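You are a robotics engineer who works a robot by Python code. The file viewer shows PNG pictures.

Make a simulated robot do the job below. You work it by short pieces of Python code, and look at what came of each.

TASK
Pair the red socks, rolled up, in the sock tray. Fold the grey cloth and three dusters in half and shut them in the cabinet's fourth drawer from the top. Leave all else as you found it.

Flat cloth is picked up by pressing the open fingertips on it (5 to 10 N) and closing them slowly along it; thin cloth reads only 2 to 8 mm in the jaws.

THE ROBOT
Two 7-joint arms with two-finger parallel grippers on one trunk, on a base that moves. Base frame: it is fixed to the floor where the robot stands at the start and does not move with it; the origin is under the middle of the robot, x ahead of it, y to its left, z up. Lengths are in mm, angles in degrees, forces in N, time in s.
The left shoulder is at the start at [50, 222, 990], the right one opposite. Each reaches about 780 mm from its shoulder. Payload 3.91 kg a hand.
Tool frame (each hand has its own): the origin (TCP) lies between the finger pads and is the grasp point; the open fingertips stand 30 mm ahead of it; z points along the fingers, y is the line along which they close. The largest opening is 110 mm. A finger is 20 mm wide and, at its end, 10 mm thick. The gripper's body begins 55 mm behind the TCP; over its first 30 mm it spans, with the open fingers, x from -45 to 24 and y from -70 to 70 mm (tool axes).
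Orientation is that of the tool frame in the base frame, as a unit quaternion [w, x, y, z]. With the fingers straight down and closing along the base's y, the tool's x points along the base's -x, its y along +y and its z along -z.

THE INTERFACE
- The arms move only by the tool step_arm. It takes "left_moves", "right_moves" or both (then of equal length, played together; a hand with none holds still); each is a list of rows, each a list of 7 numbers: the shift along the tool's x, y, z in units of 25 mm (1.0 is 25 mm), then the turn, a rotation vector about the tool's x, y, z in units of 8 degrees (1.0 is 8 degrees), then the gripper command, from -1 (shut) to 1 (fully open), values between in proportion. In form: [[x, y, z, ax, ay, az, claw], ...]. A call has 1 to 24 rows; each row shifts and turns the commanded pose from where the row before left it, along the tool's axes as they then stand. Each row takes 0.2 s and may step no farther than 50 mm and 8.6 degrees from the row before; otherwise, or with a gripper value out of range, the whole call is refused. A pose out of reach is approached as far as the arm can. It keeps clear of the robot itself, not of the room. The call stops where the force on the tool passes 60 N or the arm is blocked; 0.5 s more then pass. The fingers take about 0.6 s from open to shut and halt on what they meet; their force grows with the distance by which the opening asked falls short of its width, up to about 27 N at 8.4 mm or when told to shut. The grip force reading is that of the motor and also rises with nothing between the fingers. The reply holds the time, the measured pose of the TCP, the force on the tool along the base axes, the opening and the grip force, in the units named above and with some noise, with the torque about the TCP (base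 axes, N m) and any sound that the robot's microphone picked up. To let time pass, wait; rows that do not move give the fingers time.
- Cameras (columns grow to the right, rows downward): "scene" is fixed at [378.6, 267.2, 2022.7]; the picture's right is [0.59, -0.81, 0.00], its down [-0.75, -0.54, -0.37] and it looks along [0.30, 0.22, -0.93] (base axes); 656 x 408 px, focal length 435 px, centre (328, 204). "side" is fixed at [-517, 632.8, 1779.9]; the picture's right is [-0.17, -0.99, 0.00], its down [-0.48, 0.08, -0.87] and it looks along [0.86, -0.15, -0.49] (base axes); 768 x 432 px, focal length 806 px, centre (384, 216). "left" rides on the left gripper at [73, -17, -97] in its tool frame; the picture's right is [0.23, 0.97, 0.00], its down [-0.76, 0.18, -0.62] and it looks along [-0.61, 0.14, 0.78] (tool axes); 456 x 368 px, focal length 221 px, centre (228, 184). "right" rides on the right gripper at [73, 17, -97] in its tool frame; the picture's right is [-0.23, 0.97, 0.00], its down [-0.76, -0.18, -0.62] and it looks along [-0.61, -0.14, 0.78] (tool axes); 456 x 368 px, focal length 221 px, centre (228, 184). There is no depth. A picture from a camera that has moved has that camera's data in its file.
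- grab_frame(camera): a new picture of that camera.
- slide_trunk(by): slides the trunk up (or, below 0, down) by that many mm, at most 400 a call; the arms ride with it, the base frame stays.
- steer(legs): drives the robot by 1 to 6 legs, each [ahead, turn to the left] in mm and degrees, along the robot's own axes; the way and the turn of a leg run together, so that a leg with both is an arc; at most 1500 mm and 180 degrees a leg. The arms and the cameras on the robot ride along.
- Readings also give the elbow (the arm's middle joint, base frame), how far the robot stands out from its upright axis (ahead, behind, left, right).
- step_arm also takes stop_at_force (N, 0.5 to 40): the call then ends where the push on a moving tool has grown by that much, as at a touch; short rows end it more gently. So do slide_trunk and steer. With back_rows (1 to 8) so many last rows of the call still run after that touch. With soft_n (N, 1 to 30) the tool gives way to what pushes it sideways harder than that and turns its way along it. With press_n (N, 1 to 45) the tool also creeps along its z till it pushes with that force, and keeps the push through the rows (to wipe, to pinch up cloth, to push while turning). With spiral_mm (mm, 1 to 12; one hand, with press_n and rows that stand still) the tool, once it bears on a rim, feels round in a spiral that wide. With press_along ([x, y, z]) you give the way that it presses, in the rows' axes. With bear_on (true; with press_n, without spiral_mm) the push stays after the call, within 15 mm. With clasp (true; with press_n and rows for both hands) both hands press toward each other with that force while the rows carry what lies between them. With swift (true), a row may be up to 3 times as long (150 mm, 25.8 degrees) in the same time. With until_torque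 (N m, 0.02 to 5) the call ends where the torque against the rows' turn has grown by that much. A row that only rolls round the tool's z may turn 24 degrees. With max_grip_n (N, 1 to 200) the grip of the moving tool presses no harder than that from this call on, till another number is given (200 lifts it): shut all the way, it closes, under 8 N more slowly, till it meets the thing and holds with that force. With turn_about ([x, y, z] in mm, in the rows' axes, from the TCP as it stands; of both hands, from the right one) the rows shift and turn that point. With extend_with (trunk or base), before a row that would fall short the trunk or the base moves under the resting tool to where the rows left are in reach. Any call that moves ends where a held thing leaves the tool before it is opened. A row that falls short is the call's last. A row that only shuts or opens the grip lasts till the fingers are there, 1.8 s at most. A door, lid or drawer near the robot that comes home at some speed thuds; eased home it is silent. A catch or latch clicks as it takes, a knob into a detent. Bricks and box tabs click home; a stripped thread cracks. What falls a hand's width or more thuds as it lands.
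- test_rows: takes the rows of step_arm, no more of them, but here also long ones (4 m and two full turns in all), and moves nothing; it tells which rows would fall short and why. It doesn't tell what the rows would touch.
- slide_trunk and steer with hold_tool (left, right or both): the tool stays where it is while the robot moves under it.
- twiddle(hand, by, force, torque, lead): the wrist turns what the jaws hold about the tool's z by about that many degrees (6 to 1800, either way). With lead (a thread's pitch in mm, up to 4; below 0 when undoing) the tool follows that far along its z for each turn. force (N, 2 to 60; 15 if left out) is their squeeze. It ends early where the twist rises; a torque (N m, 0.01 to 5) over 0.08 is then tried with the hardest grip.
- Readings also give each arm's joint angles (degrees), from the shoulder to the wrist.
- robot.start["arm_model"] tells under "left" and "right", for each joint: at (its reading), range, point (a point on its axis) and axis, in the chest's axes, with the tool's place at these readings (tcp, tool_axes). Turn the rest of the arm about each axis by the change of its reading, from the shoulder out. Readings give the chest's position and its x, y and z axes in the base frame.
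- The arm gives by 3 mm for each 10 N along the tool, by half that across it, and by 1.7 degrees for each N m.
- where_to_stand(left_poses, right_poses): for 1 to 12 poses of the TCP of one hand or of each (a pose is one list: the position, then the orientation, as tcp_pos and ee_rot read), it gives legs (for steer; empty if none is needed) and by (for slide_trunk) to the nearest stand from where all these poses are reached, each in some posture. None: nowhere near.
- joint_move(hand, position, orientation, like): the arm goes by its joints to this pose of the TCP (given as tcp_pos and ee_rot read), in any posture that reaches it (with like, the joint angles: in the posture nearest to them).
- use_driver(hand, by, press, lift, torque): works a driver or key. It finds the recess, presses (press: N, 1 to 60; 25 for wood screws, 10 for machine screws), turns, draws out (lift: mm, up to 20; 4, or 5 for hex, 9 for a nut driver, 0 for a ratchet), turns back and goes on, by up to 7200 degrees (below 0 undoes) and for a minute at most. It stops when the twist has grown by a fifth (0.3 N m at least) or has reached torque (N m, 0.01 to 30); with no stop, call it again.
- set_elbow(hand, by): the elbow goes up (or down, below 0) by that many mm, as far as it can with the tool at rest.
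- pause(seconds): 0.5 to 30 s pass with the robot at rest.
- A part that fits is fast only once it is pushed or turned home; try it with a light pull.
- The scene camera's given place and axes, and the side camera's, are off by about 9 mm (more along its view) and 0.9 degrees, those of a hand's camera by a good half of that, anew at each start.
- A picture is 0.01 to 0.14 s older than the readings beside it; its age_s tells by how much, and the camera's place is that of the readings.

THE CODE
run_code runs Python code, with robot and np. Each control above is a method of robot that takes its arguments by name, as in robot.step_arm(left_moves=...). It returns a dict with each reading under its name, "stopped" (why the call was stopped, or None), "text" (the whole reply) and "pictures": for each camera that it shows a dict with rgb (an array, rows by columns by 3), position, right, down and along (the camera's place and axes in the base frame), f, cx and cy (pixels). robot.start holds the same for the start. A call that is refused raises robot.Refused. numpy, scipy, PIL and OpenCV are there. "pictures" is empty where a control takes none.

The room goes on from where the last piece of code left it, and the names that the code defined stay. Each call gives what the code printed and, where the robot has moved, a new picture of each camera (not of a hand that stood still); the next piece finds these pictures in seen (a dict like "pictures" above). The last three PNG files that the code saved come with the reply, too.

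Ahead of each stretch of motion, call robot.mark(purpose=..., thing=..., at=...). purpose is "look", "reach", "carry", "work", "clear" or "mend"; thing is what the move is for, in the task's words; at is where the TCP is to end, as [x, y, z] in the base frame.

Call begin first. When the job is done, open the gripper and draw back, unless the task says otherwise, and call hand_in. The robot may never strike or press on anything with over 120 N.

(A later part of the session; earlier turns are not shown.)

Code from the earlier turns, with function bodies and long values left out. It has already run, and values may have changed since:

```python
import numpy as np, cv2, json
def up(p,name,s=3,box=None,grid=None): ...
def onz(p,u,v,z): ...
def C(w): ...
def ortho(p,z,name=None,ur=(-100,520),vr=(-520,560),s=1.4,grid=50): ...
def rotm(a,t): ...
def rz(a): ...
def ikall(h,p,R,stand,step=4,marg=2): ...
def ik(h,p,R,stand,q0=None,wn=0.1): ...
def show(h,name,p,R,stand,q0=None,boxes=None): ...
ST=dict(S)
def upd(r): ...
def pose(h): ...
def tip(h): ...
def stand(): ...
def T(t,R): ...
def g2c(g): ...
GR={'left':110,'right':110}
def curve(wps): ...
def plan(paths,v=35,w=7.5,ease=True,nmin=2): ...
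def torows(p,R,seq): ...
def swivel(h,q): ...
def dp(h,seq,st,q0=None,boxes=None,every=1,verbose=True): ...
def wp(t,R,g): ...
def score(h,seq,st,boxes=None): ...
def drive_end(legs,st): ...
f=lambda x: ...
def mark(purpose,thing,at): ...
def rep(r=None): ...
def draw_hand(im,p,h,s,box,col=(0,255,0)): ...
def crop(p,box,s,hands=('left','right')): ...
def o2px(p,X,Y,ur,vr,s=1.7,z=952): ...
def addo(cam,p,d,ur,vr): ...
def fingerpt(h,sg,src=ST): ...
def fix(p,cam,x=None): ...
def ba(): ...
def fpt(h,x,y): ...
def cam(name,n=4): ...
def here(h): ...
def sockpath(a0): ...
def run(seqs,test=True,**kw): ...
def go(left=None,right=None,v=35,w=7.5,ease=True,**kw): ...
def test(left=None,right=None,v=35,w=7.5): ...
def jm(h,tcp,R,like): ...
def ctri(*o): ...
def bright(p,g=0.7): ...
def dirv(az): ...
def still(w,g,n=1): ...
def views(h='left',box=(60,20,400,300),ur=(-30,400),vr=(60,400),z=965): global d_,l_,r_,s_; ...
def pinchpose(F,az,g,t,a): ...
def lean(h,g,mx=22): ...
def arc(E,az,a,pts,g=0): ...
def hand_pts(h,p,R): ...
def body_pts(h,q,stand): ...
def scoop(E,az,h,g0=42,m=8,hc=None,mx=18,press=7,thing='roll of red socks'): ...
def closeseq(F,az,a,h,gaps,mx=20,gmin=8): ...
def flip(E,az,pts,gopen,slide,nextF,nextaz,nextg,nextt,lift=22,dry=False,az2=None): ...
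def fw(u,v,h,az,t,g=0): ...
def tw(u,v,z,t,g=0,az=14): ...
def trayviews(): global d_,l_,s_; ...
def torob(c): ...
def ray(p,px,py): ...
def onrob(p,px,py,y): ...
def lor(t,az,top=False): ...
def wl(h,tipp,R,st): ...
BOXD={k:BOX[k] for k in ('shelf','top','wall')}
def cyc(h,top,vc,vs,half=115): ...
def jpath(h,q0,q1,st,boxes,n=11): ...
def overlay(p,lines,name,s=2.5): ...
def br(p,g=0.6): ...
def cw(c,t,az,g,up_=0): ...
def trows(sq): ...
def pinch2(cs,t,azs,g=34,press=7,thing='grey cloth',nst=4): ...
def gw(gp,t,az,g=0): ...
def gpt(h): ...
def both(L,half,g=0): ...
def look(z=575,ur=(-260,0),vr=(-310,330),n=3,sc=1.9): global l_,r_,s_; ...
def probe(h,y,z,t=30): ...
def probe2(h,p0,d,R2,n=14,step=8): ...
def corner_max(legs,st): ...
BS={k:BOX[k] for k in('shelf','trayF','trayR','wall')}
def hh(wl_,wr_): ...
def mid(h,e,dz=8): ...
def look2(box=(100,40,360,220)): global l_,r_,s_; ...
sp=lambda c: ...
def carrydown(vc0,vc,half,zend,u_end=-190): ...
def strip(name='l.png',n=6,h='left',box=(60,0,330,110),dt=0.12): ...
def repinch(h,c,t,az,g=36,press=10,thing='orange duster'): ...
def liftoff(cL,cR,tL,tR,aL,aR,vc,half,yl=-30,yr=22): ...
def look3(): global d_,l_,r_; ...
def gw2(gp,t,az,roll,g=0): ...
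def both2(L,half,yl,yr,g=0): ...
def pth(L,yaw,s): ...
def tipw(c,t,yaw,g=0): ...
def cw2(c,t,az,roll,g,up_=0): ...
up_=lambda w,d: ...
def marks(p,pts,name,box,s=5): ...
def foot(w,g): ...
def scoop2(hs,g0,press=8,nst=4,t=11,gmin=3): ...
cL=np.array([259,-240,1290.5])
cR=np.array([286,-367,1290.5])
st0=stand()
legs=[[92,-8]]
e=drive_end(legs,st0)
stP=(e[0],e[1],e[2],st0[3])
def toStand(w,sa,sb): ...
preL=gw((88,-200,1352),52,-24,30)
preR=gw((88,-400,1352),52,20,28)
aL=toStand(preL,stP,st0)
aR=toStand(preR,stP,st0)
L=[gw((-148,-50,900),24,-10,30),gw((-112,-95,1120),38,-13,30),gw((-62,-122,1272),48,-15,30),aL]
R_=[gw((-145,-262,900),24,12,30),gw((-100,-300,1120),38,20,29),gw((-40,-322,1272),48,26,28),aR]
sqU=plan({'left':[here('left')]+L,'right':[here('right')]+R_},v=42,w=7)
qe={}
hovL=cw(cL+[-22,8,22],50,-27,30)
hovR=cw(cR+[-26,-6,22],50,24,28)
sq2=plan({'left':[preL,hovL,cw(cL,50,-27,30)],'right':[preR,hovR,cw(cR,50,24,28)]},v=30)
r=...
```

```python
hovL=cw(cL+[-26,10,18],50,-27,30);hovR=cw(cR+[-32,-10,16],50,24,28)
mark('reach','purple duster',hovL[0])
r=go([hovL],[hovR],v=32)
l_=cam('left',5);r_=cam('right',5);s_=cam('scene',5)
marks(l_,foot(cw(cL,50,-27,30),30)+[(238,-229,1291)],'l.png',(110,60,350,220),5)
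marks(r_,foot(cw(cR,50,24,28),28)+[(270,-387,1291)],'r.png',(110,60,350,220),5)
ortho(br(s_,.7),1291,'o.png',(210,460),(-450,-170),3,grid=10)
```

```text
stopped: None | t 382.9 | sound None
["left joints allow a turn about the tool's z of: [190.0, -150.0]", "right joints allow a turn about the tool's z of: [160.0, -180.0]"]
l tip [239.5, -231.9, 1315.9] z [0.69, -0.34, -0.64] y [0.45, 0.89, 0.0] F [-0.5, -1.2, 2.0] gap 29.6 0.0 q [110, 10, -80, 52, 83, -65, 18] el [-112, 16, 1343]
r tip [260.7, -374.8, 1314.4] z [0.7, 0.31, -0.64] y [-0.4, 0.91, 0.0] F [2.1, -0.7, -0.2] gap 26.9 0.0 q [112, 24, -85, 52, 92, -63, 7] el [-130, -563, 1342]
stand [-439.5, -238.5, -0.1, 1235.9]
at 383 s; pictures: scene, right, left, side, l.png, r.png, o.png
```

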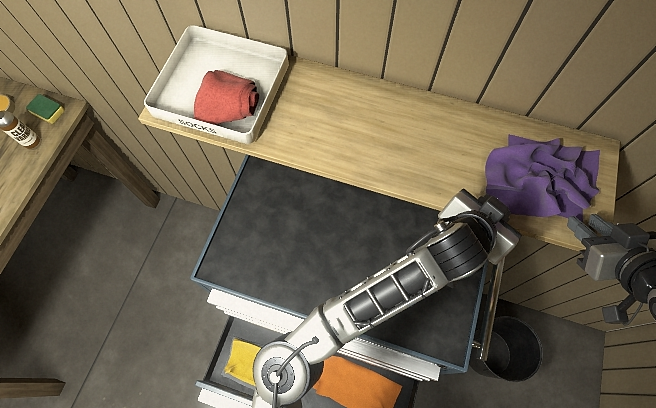

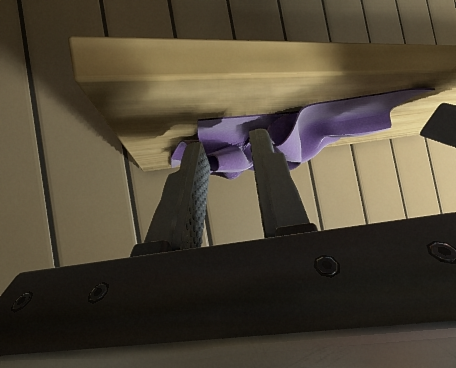

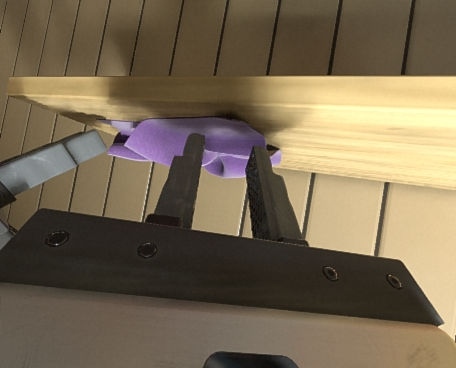

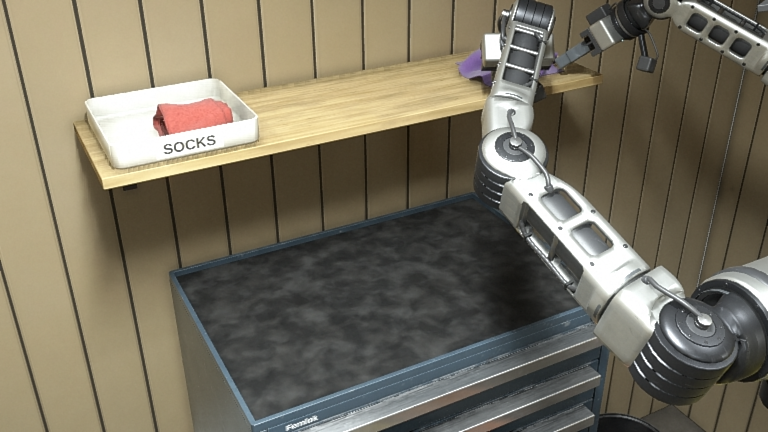

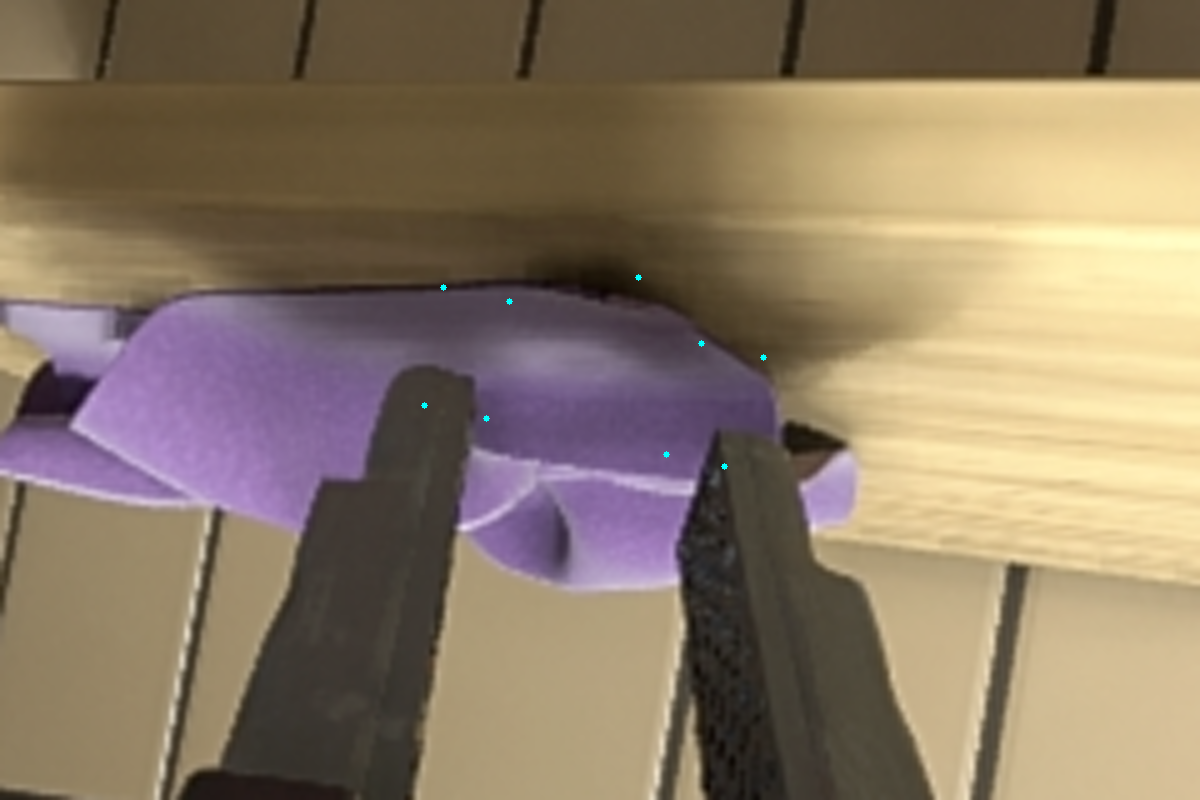

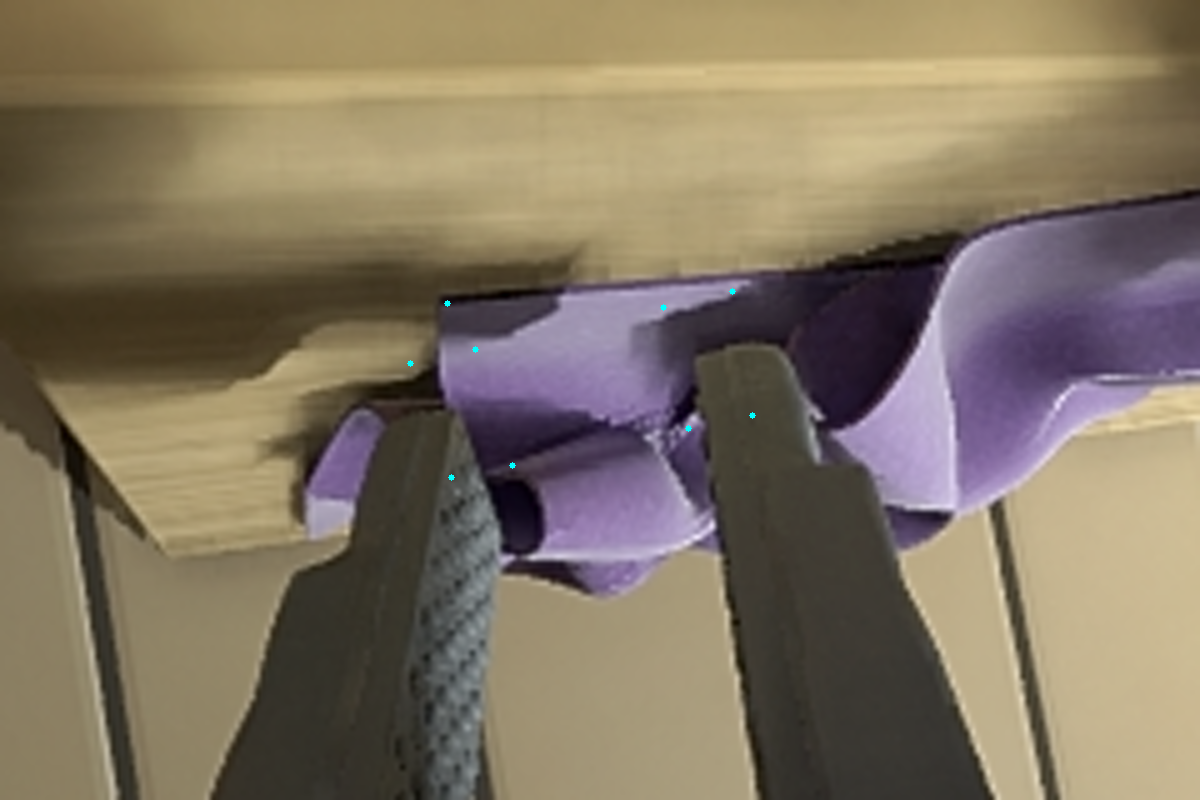

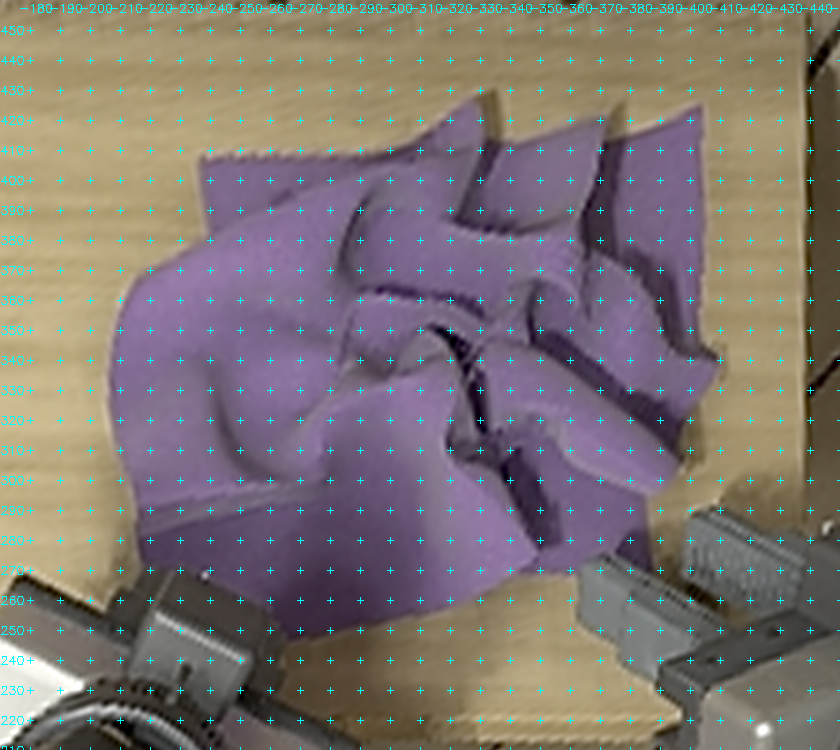

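```python
cL=np.array([263,-242,1290.5]);cR=np.array([288,-365,1290.5])
def pinch3(cs,t,azs,gs,press=9,thing='purple duster',nst=4):
    E={h:cw(cs[h],t,azs[h],gs[h],1.0) for h in cs}
    M={h:(E[h][0]-5*np.array([np.cos(np.radians(azs[h])),np.sin(np.radians(azs[h])),0])+[0,0,8],E[h][1],E[h][2]) for h in cs}
    h0=next(iter(cs));mark('reach',thing,E[h0][0])
    r=run(plan({h:[here(h),M[h],E[h]] for h in cs},v=11))
    if r is None or r['stopped']: return r
    pa=[float(x) for x in E[h0][1].T@np.array([0,0,-1.])]
    rows={h+'_moves':[[0,0,0,0,0,0,g2c(x)] for x in [gs[h]]*nst+list(np.linspace(gs[h],10,5)[1:])+[0,0]] for h in cs}
    r=robot.step_arm(**rows,press_n=press,press_along=pa)
    for h in cs: GR[h]=0
    rep(r);return r
r=pinch3({'left':cL,'right':cR},50,{'left':-27,'right':24},{'left':30,'right':28},9.5)
l_=cam('left',5);r_=cam('right',5);s_=cam('scene',5)
up(br(l_,.8),'l.png',5,box=(110,60,350,220));up(br(r_,.8),'r.png',5,box=(110,60,350,220))
ortho(br(s_,.7),1291,'o.png',(210,460),(-450,-170),3,grid=10)
```

```text
stopped: None | t 384.4 | sound None
["left joints allow a turn about the tool's z of: [180.0, -160.0]", "right joints allow a turn about the tool's z of: [170.0, -170.0]"]
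l tip [268.1, -245.7, 1299.6] z [0.68, -0.35, -0.64] y [0.46, 0.89, 0.0] F [-0.5, -1.4, 3.5] gap 29.6 0.1 q [108, 2, -79, 37, 83, -62, 10] el [-107, -23, 1334]
r tip [293.1, -362.5, 1299.5] z [0.7, 0.31, -0.65] y [-0.4, 0.91, -0.0] F [1.8, -0.3, 1.3] gap 26.9 0.1 q [109, 15, -84, 36, 93, -62, -1] el [-114, -517, 1334]
stand [-439.6, -238.4, -0.1, 1235.9]
stopped: stopped in row 8 (right hand): the held thing left the tool; the commanded pose is now the measured one | t 389.1 | sound None
["left joints allow a turn about the tool's z of: [180.0, -160.0]", "right joints allow a turn about the tool's z of: [170.0, -170.0]", 'stopped in row 8 (right hand): the held thing left the tool; the commanded pose is now the measured one']
l tip [268.2, -245.4, 1299.4] z [0.69, -0.36, -0.63] y [0.46, 0.89, 0.0] F [-0.1, -0.9, 6.6] gap 10.5 0.1 q [108, 3, -78, 38, 83, -62, 10] el [-106, -21, 1331]
r tip [293.0, -361.7, 1299.7] z [0.71, 0.32, -0.63] y [-0.41, 0.91, -0.01] F [2.9, 0.2, 2.5] gap 9.9 0.7 q [109, 16, -83, 39, 92, -60, 0] el [-115, -524, 1331]
stand [-439.8, -238.5, -0.1, 1235.7]
at 389 s; pictures: scene, right, left, side, l.png, r.png, o.png
```

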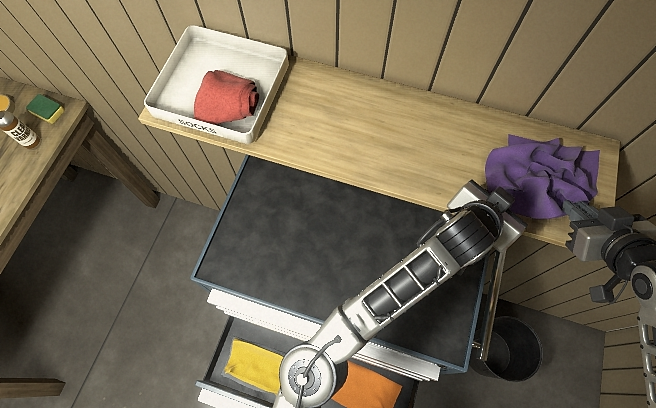

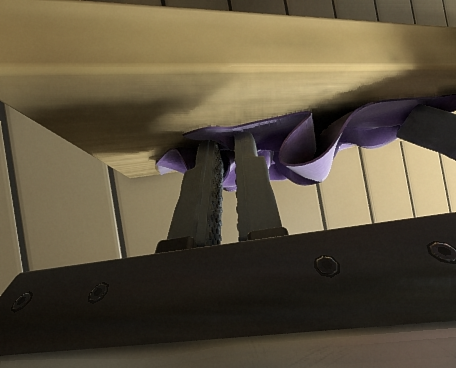

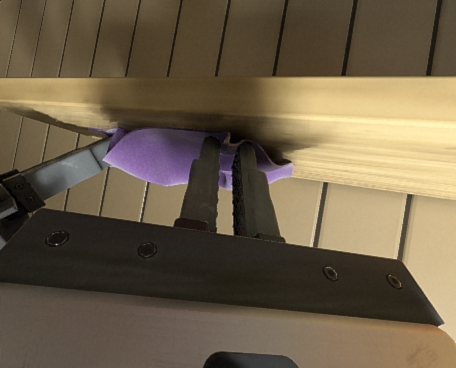

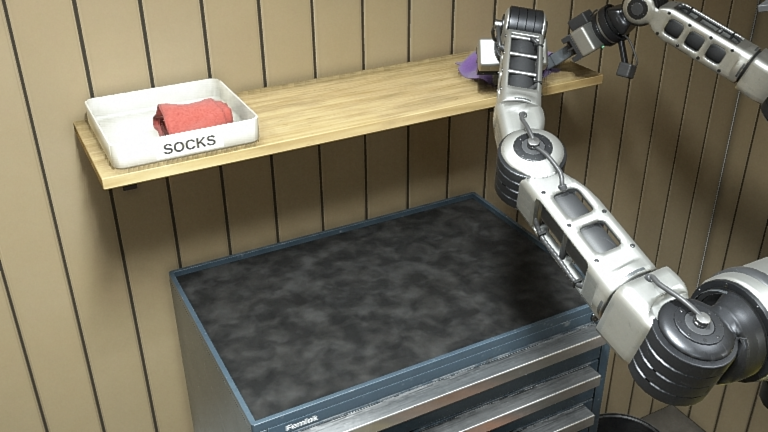

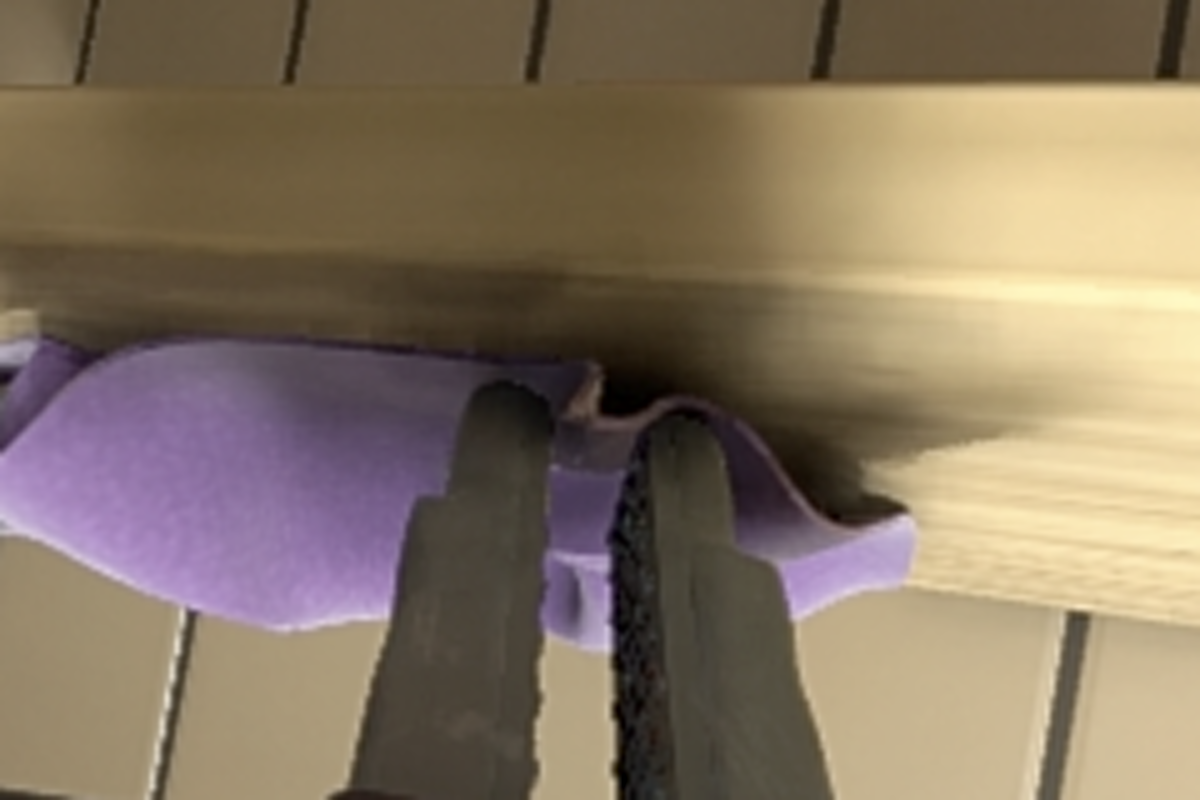

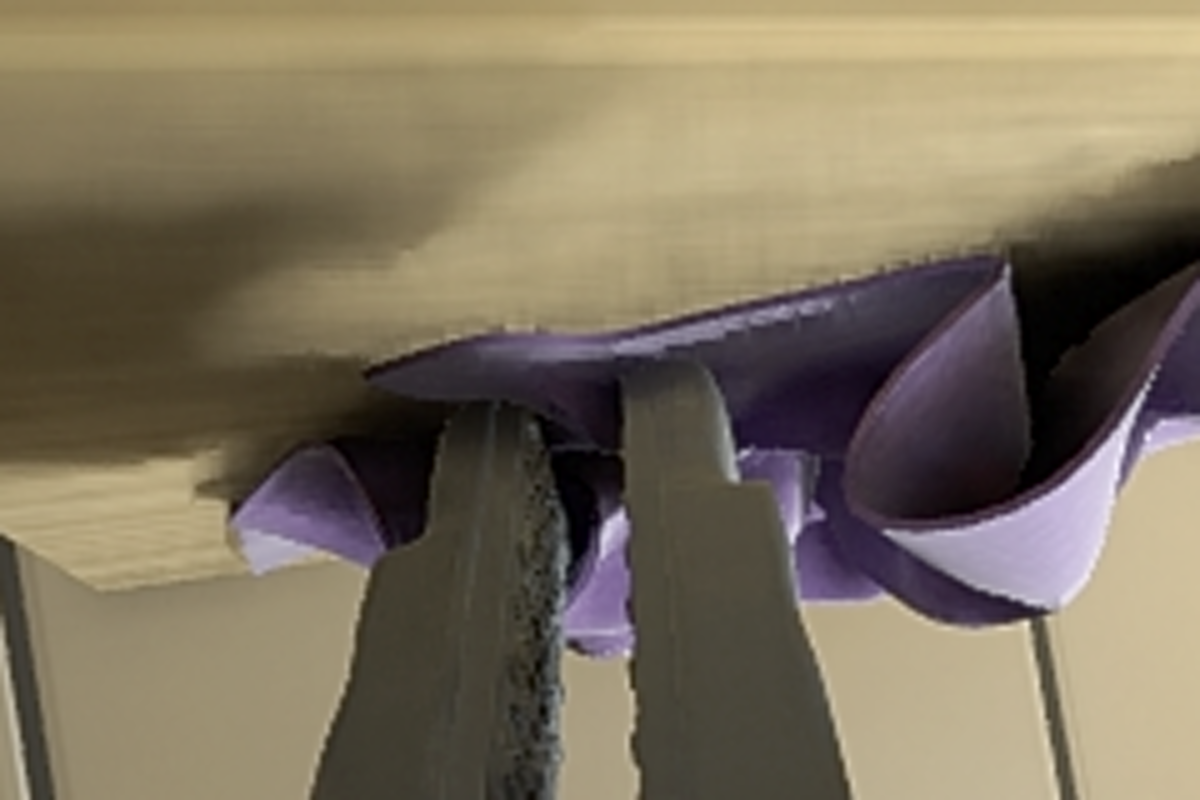

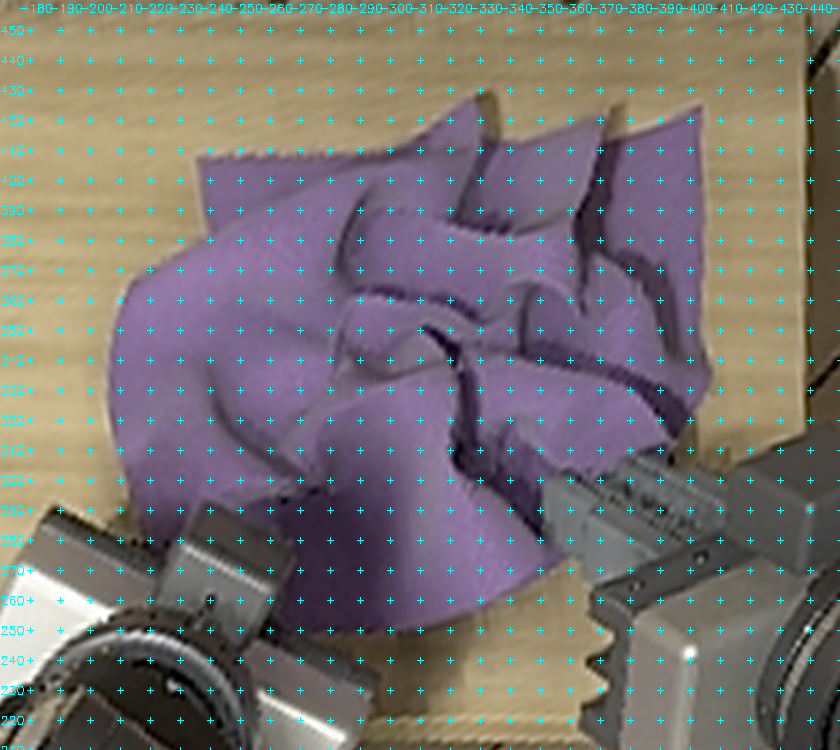

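```python
pa=[float(x) for x in pose('left')[1].T@np.array([0,0,-1.])]
mark('reach','purple duster',pose('left')[0])
r=robot.step_arm(left_moves=[[0,0,0,0,0,0,g2c(10.5)],[0,0,0,0,0,0,-1],[0,0,0,0,0,0,-1]],press_n=9,press_along=pa);GR['left']=0;GR['right']=10;rep(r)
l_=cam('left',8);r_=cam('right',8);s_=cam('scene',8);d_=cam('side',6)
up(br(l_,.6),'l.png',6,box=(60,90,270,200),grid=10);up(br(r_,.6),'r.png',6,box=(140,80,350,200),grid=10)
up(br(d_,.7),'d.png',10,box=(520,30,620,100),grid=10)
```

```text
stopped: None | t 394.9 | sound None
["left joints allow a turn about the tool's z of: [180.0, -160.0]"]
l tip [267.7, -245.5, 1299.5] z [0.69, -0.36, -0.63] y [0.46, 0.89, 0.0] F [-0.1, -1.8, 8.0] gap 2.7 4.6 q [108, 3, -78, 38, 83, -62, 10] el [-106, -21, 1331]
r tip [292.8, -361.5, 1299.6] z [0.71, 0.32, -0.63] y [-0.41, 0.91, -0.01] F [3.2, 0.2, 3.8] gap 9.9 0.2 q [109, 16, -83, 39, 92, -60, 0] el [-115, -524, 1331]
stand [-440.2, -238.6, -0.1, 1235.9]
at 395 s; pictures: scene, left, side, l.png, r.png, d.png
```

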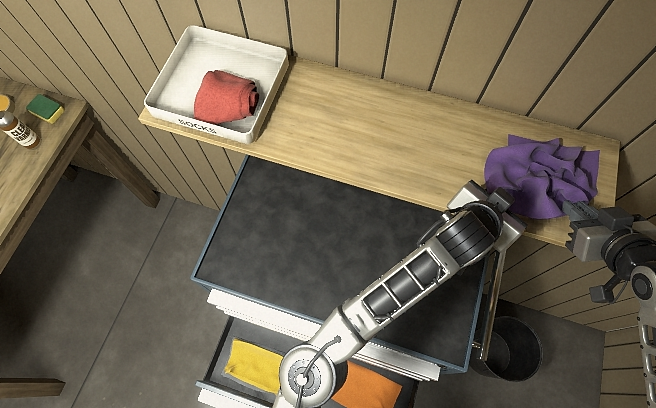

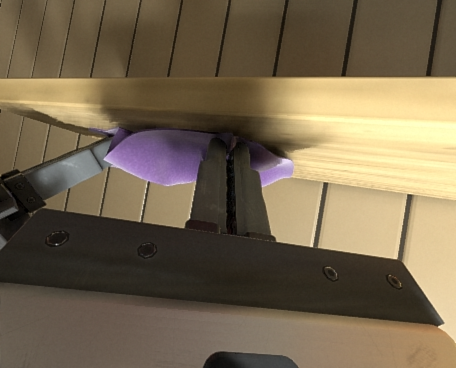

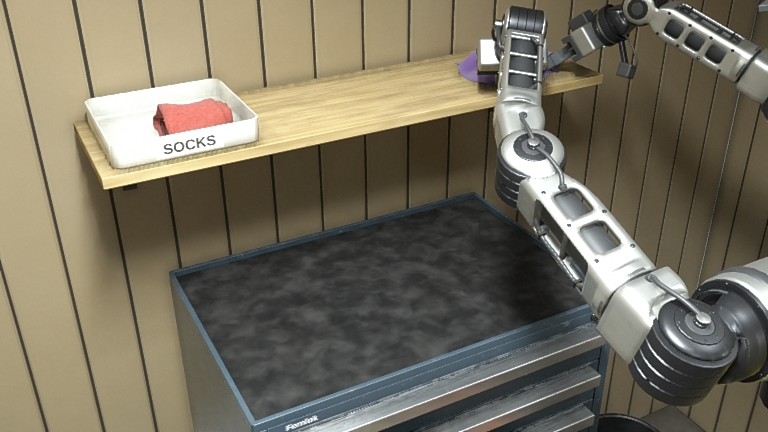

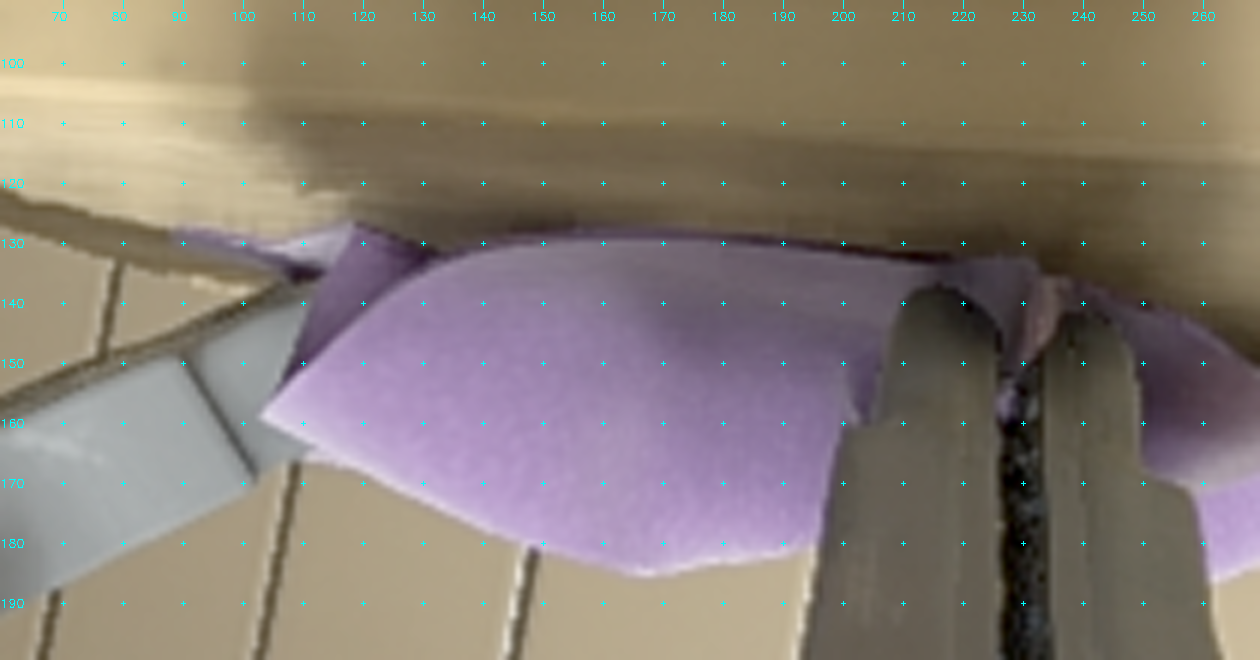

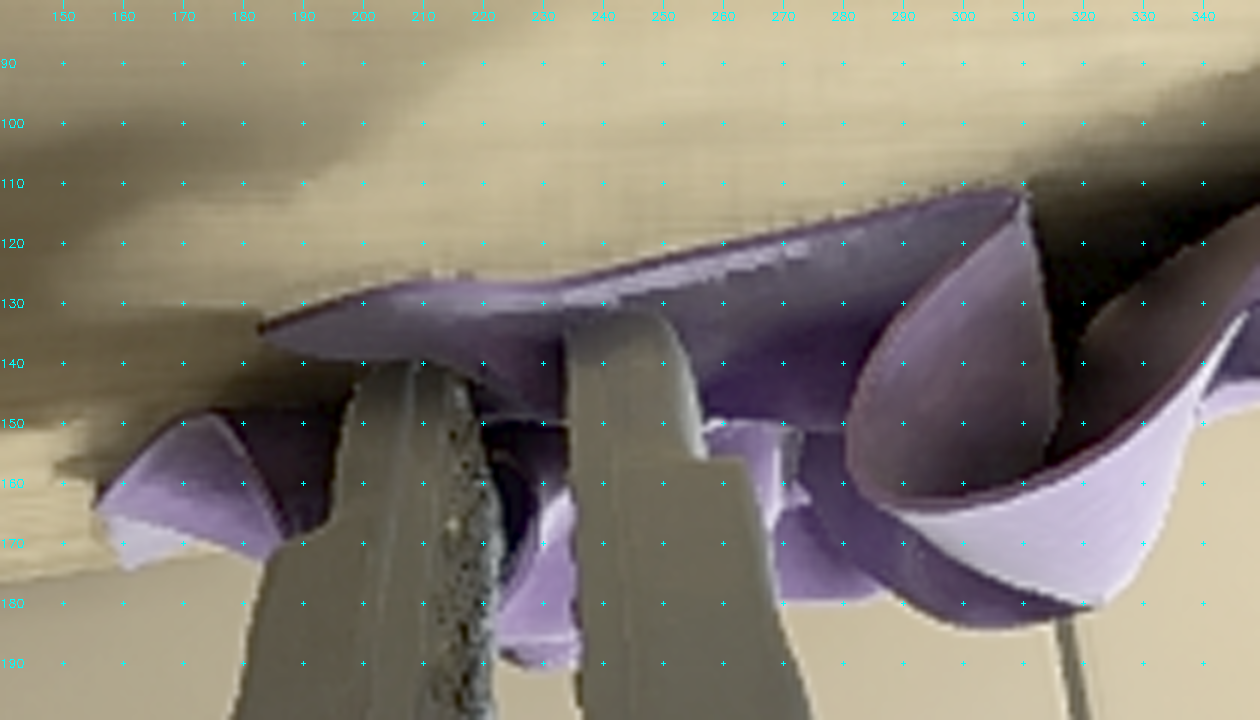

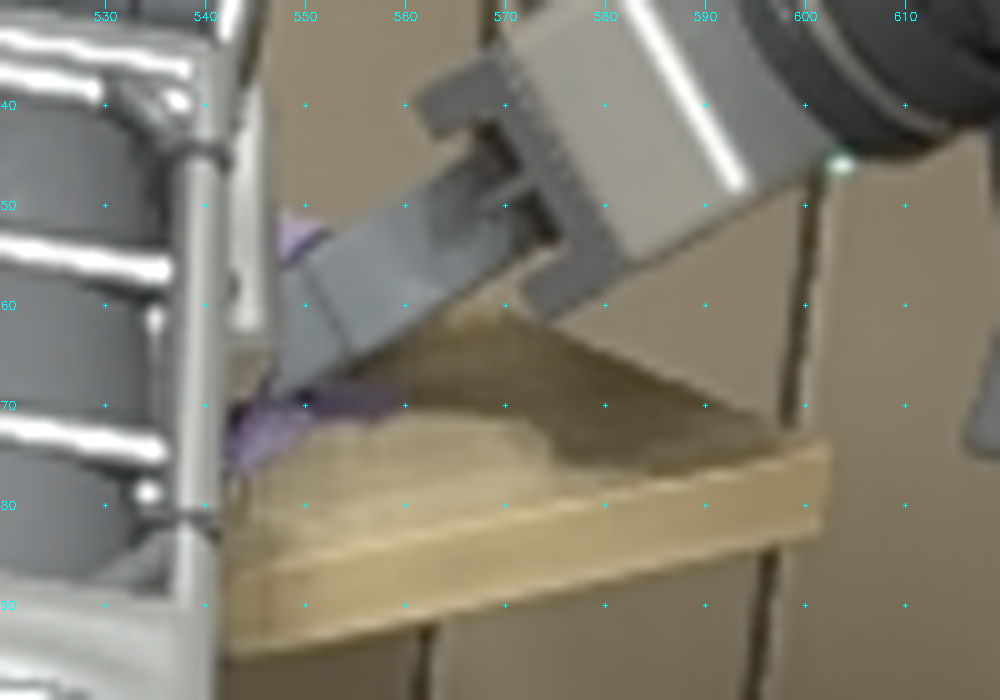

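```python
print('corner',ctri((r_,183,134),(l_,88,128)),ctri((r_,183,134),(d_,559,70)))
print('pleat base',ctri((r_,309,111),(l_,118.5,127)))
print('pleat tip',ctri((r_,285,162),(l_,103,158)))
for p in [(183,134),(205,126),(232,126),(270,118),(305,111)]: print('front edge',p,C(onz(r_,*p,1291)).round(),C(onz(r_,*p,1293)).round())
for p in [(200,139),(215,141),(228,149)]: print('side edge',p,C(onz(r_,*p,1291)).round(),C(onz(r_,*p,1295)).round())
print([x.round().tolist() for x in foot(here('right'),10)])
print(C(r_['position']).round())
ortho(br(s_,.6),1291,'o.png',(220,400),(-440,-260),5,grid=10)
print({k:v for k,v in ST.items() if 'left' in k and 'joint' not in k})
```

```text
corner (array([ 278., -388., 1290.]), [0.7, 0.7]) (array([ 286., -387., 1288.]), [0.8, 0.8])
pleat base (array([ 256., -330., 1291.]), [0.1, 0.1])
pleat tip (array([ 261., -345., 1315.]), [1.0, 1.0])
front edge (183, 134) [ 277. -389. 1291.] [ 270. -389. 1293.]
front edge (205, 126) [ 267. -379. 1291.] [ 261. -381. 1293.]
front edge (232, 126) [ 271. -365. 1291.] [ 264. -367. 1293.]
front edge (270, 118) [ 263. -347. 1291.] [ 257. -351. 1293.]
front edge (305, 111) [ 257. -332. 1291.] [ 251. -336. 1293.]
side edge (200, 139) [ 291. -378. 1291.] [ 275. -381. 1295.]
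side edge (215, 141) [ 300. -367. 1291.] [ 282. -372. 1295.]
side edge (228, 149) [ 332. -349. 1291.] [ 310. -356. 1295.]
[[285.0, -360.0, 1292.0], [281.0, -351.0, 1292.0], [289.0, -369.0, 1292.0], [293.0, -378.0, 1292.0], [296.0, -354.0, 1307.0], [292.0, -345.0, 1307.0], [301.0, -363.0, 1307.0], [305.0, -373.0, 1307.0]]
[ 167. -402. 1321.]
{'left_tcp_pos': [780.9, 201.6, 1318.5], 'left_ee_rot': [0.426, 0.073, 0.901, -0.033], 'left_wrist_force': [0.5, -1.7, 8.0], 'left_moment': [0.48, 0.21, 0.12], 'left_finger_gap': 2.7, 'left_grasp_force': 4.6, 'left_elbow': [378.0, 294.0, 1331.0], 'trunk travel left (down, up)': [-478.0, 5.0], 'left_mean force': [0.86, -1.46, 8.95]}
at 395 s; pictures: o.png
```

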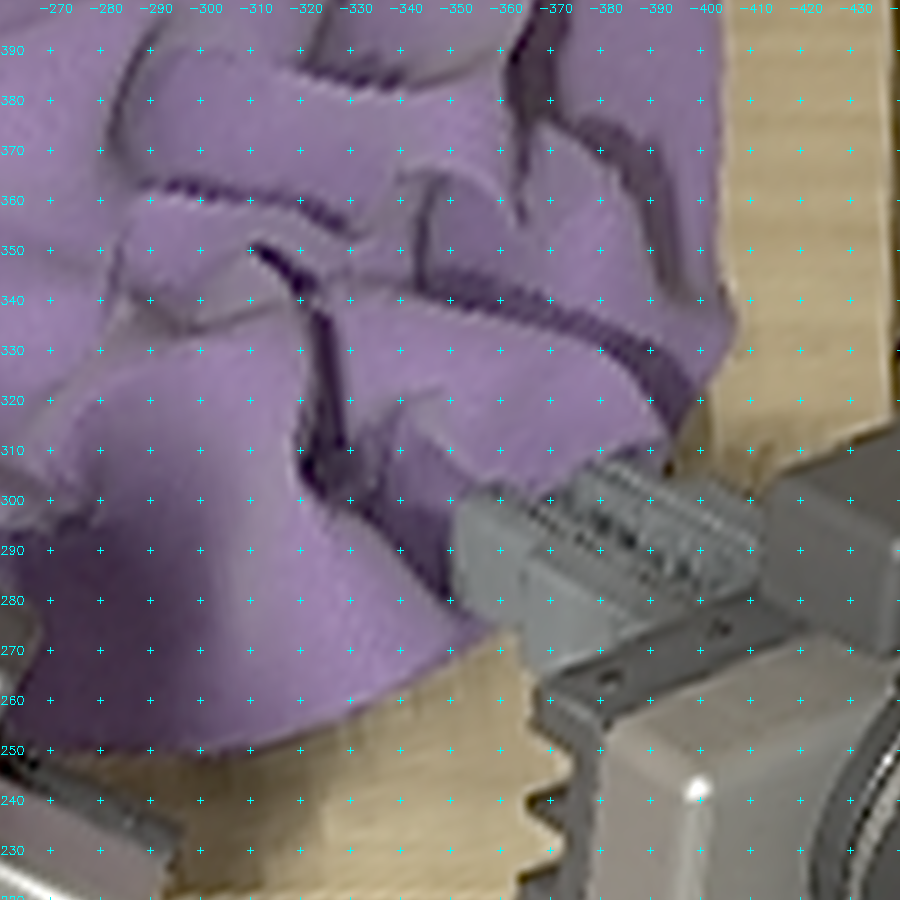

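```python
r_=cam('right',24)
im=np.array(r_['rgb'],float)
q=dict(r_);q['rgb']=(np.clip(im/130,0,1)**0.7*255).astype(np.uint8)
up(q,'r.png',12,box=(175,115,270,190),grid=10)
```

```text
at 395 s; pictures: r.png
```

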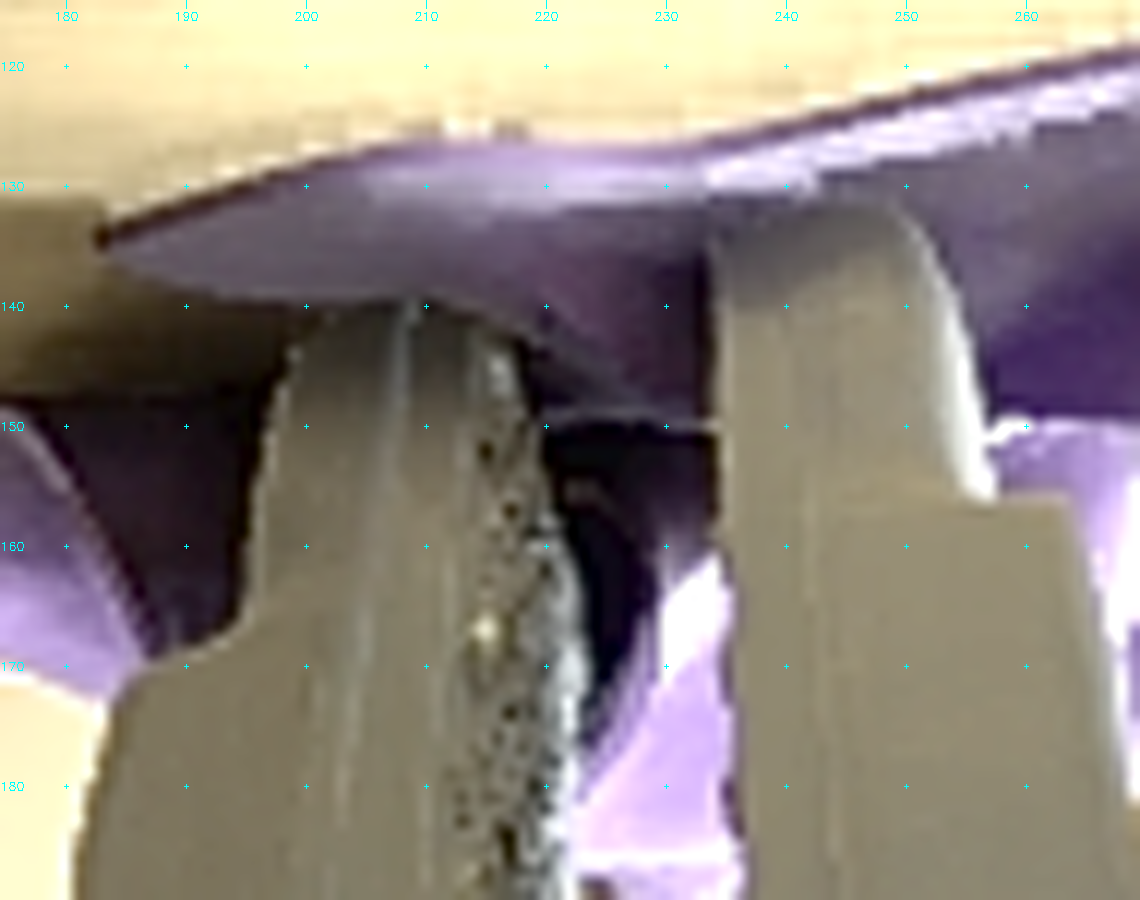

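```python
pa=[float(x) for x in pose('right')[1].T@np.array([0,0,-1.])]
mark('reach','purple duster',pose('right')[0])
r=robot.step_arm(right_moves=[[0,0,0,0,0,0,g2c(10)]]*3+[[0,0,0,0,0,0,-1]]*2,press_n=10,press_along=pa);GR['right']=0;rep(r)
r_=cam('right',12);l_=cam('left',6)
im=np.array(r_['rgb'],float)
q=dict(r_);q['rgb']=(np.clip(im/150,0,1)**0.7*255).astype(np.uint8)
up(q,'r.png',8,box=(160,105,320,200),grid=10)
```

```text
stopped: None | t 401.1 | sound None
["right joints allow a turn about the tool's z of: [170.0, -170.0]"]
l tip [267.5, -245.3, 1299.5] z [0.69, -0.36, -0.63] y [0.46, 0.89, 0.0] F [0.9, -1.9, 7.6] gap 2.7 5.2 q [108, 3, -78, 38, 83, -62, 10] el [-106, -21, 1331]
r tip [291.7, -360.8, 1299.3] z [0.72, 0.32, -0.62] y [-0.41, 0.91, -0.0] F [4.3, -0.3, 9.6] gap 2.7 8.9 q [108, 17, -83, 41, 91, -60, 1] el [-114, -529, 1329]
stand [-440.5, -238.3, -0.1, 1235.9]
at 401 s; pictures: scene, right, side, r.png
```

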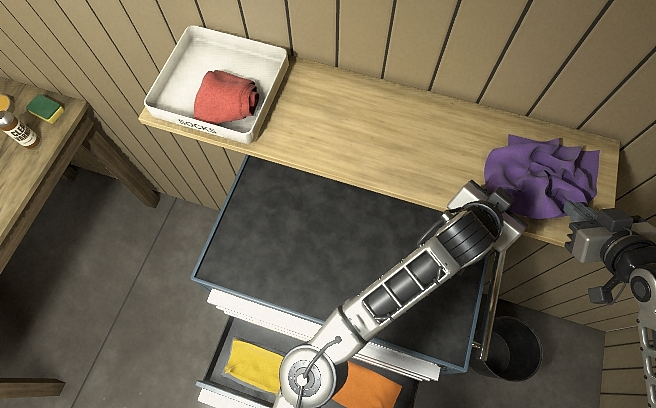

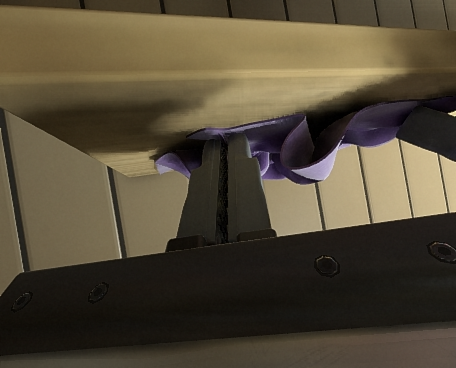

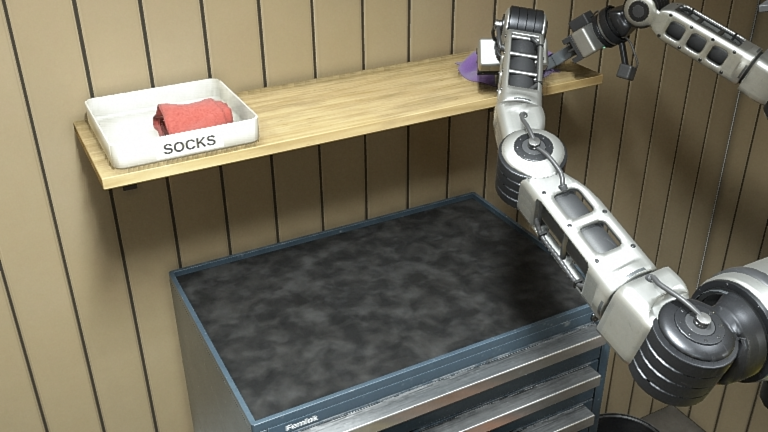

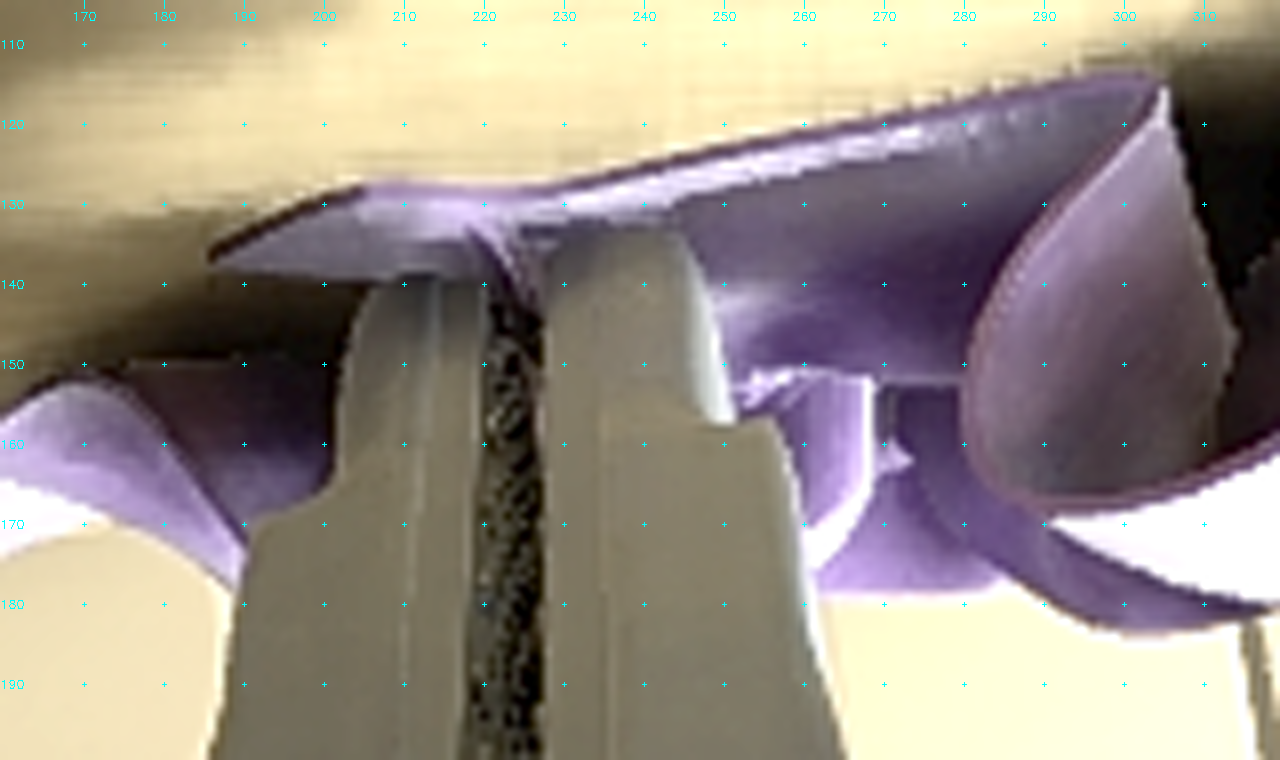

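```python
gL=gpt('left');gR=gpt('right');print(gL,gR)
vc=-296;half=90
L=[gw(gL+[0,0,4],50,-27),gw((gL[0]-6,gL[1]+8,1326),51,-27),gw((232,vc+half-14,1366),54,-27)]
R_=[gw(gR+[0,0,4],50,24),gw((gR[0]-14,gR[1]-2,1326),51,24),gw((236,vc-half+12,1366),54,24)]
sq=plan({'left':L,'right':R_},v=20)
sq={'left':[L[0]]*2+sq['left'],'right':[R_[0]]*2+sq['right']}
mark('carry','purple duster',L[-1][0])
r=run(sq,max_grip_n=200)
look3()
```

```text
[ 262.9858276  -242.98784099 1293.27559656] [ 287.2059537  -362.90475605 1293.03035893]
stopped: None | t 403.2 | sound None
["left joints allow a turn about the tool's z of: [180.0, -160.0]", "right joints allow a turn about the tool's z of: [160.0, -180.0]"]
l tip [237.6, -222.6, 1370.4] z [0.72, -0.37, -0.59] y [0.46, 0.89, -0.0] F [-0.8, -1.1, 1.4] gap 2.7 4.5 q [113, 10, -75, 47, 82, -67, 15] el [-118, 13, 1358]
r tip [242.3, -372.3, 1366.9] z [0.73, 0.32, -0.6] y [-0.4, 0.92, -0.0] F [1.7, 0.2, -0.2] gap 2.7 9.4 q [115, 24, -80, 54, 89, -67, 9] el [-138, -564, 1357]
stand [-439.3, -238.6, -0.1, 1235.9]
at 403 s; pictures: scene, right, left, side, l.png, r.png, d.png
```

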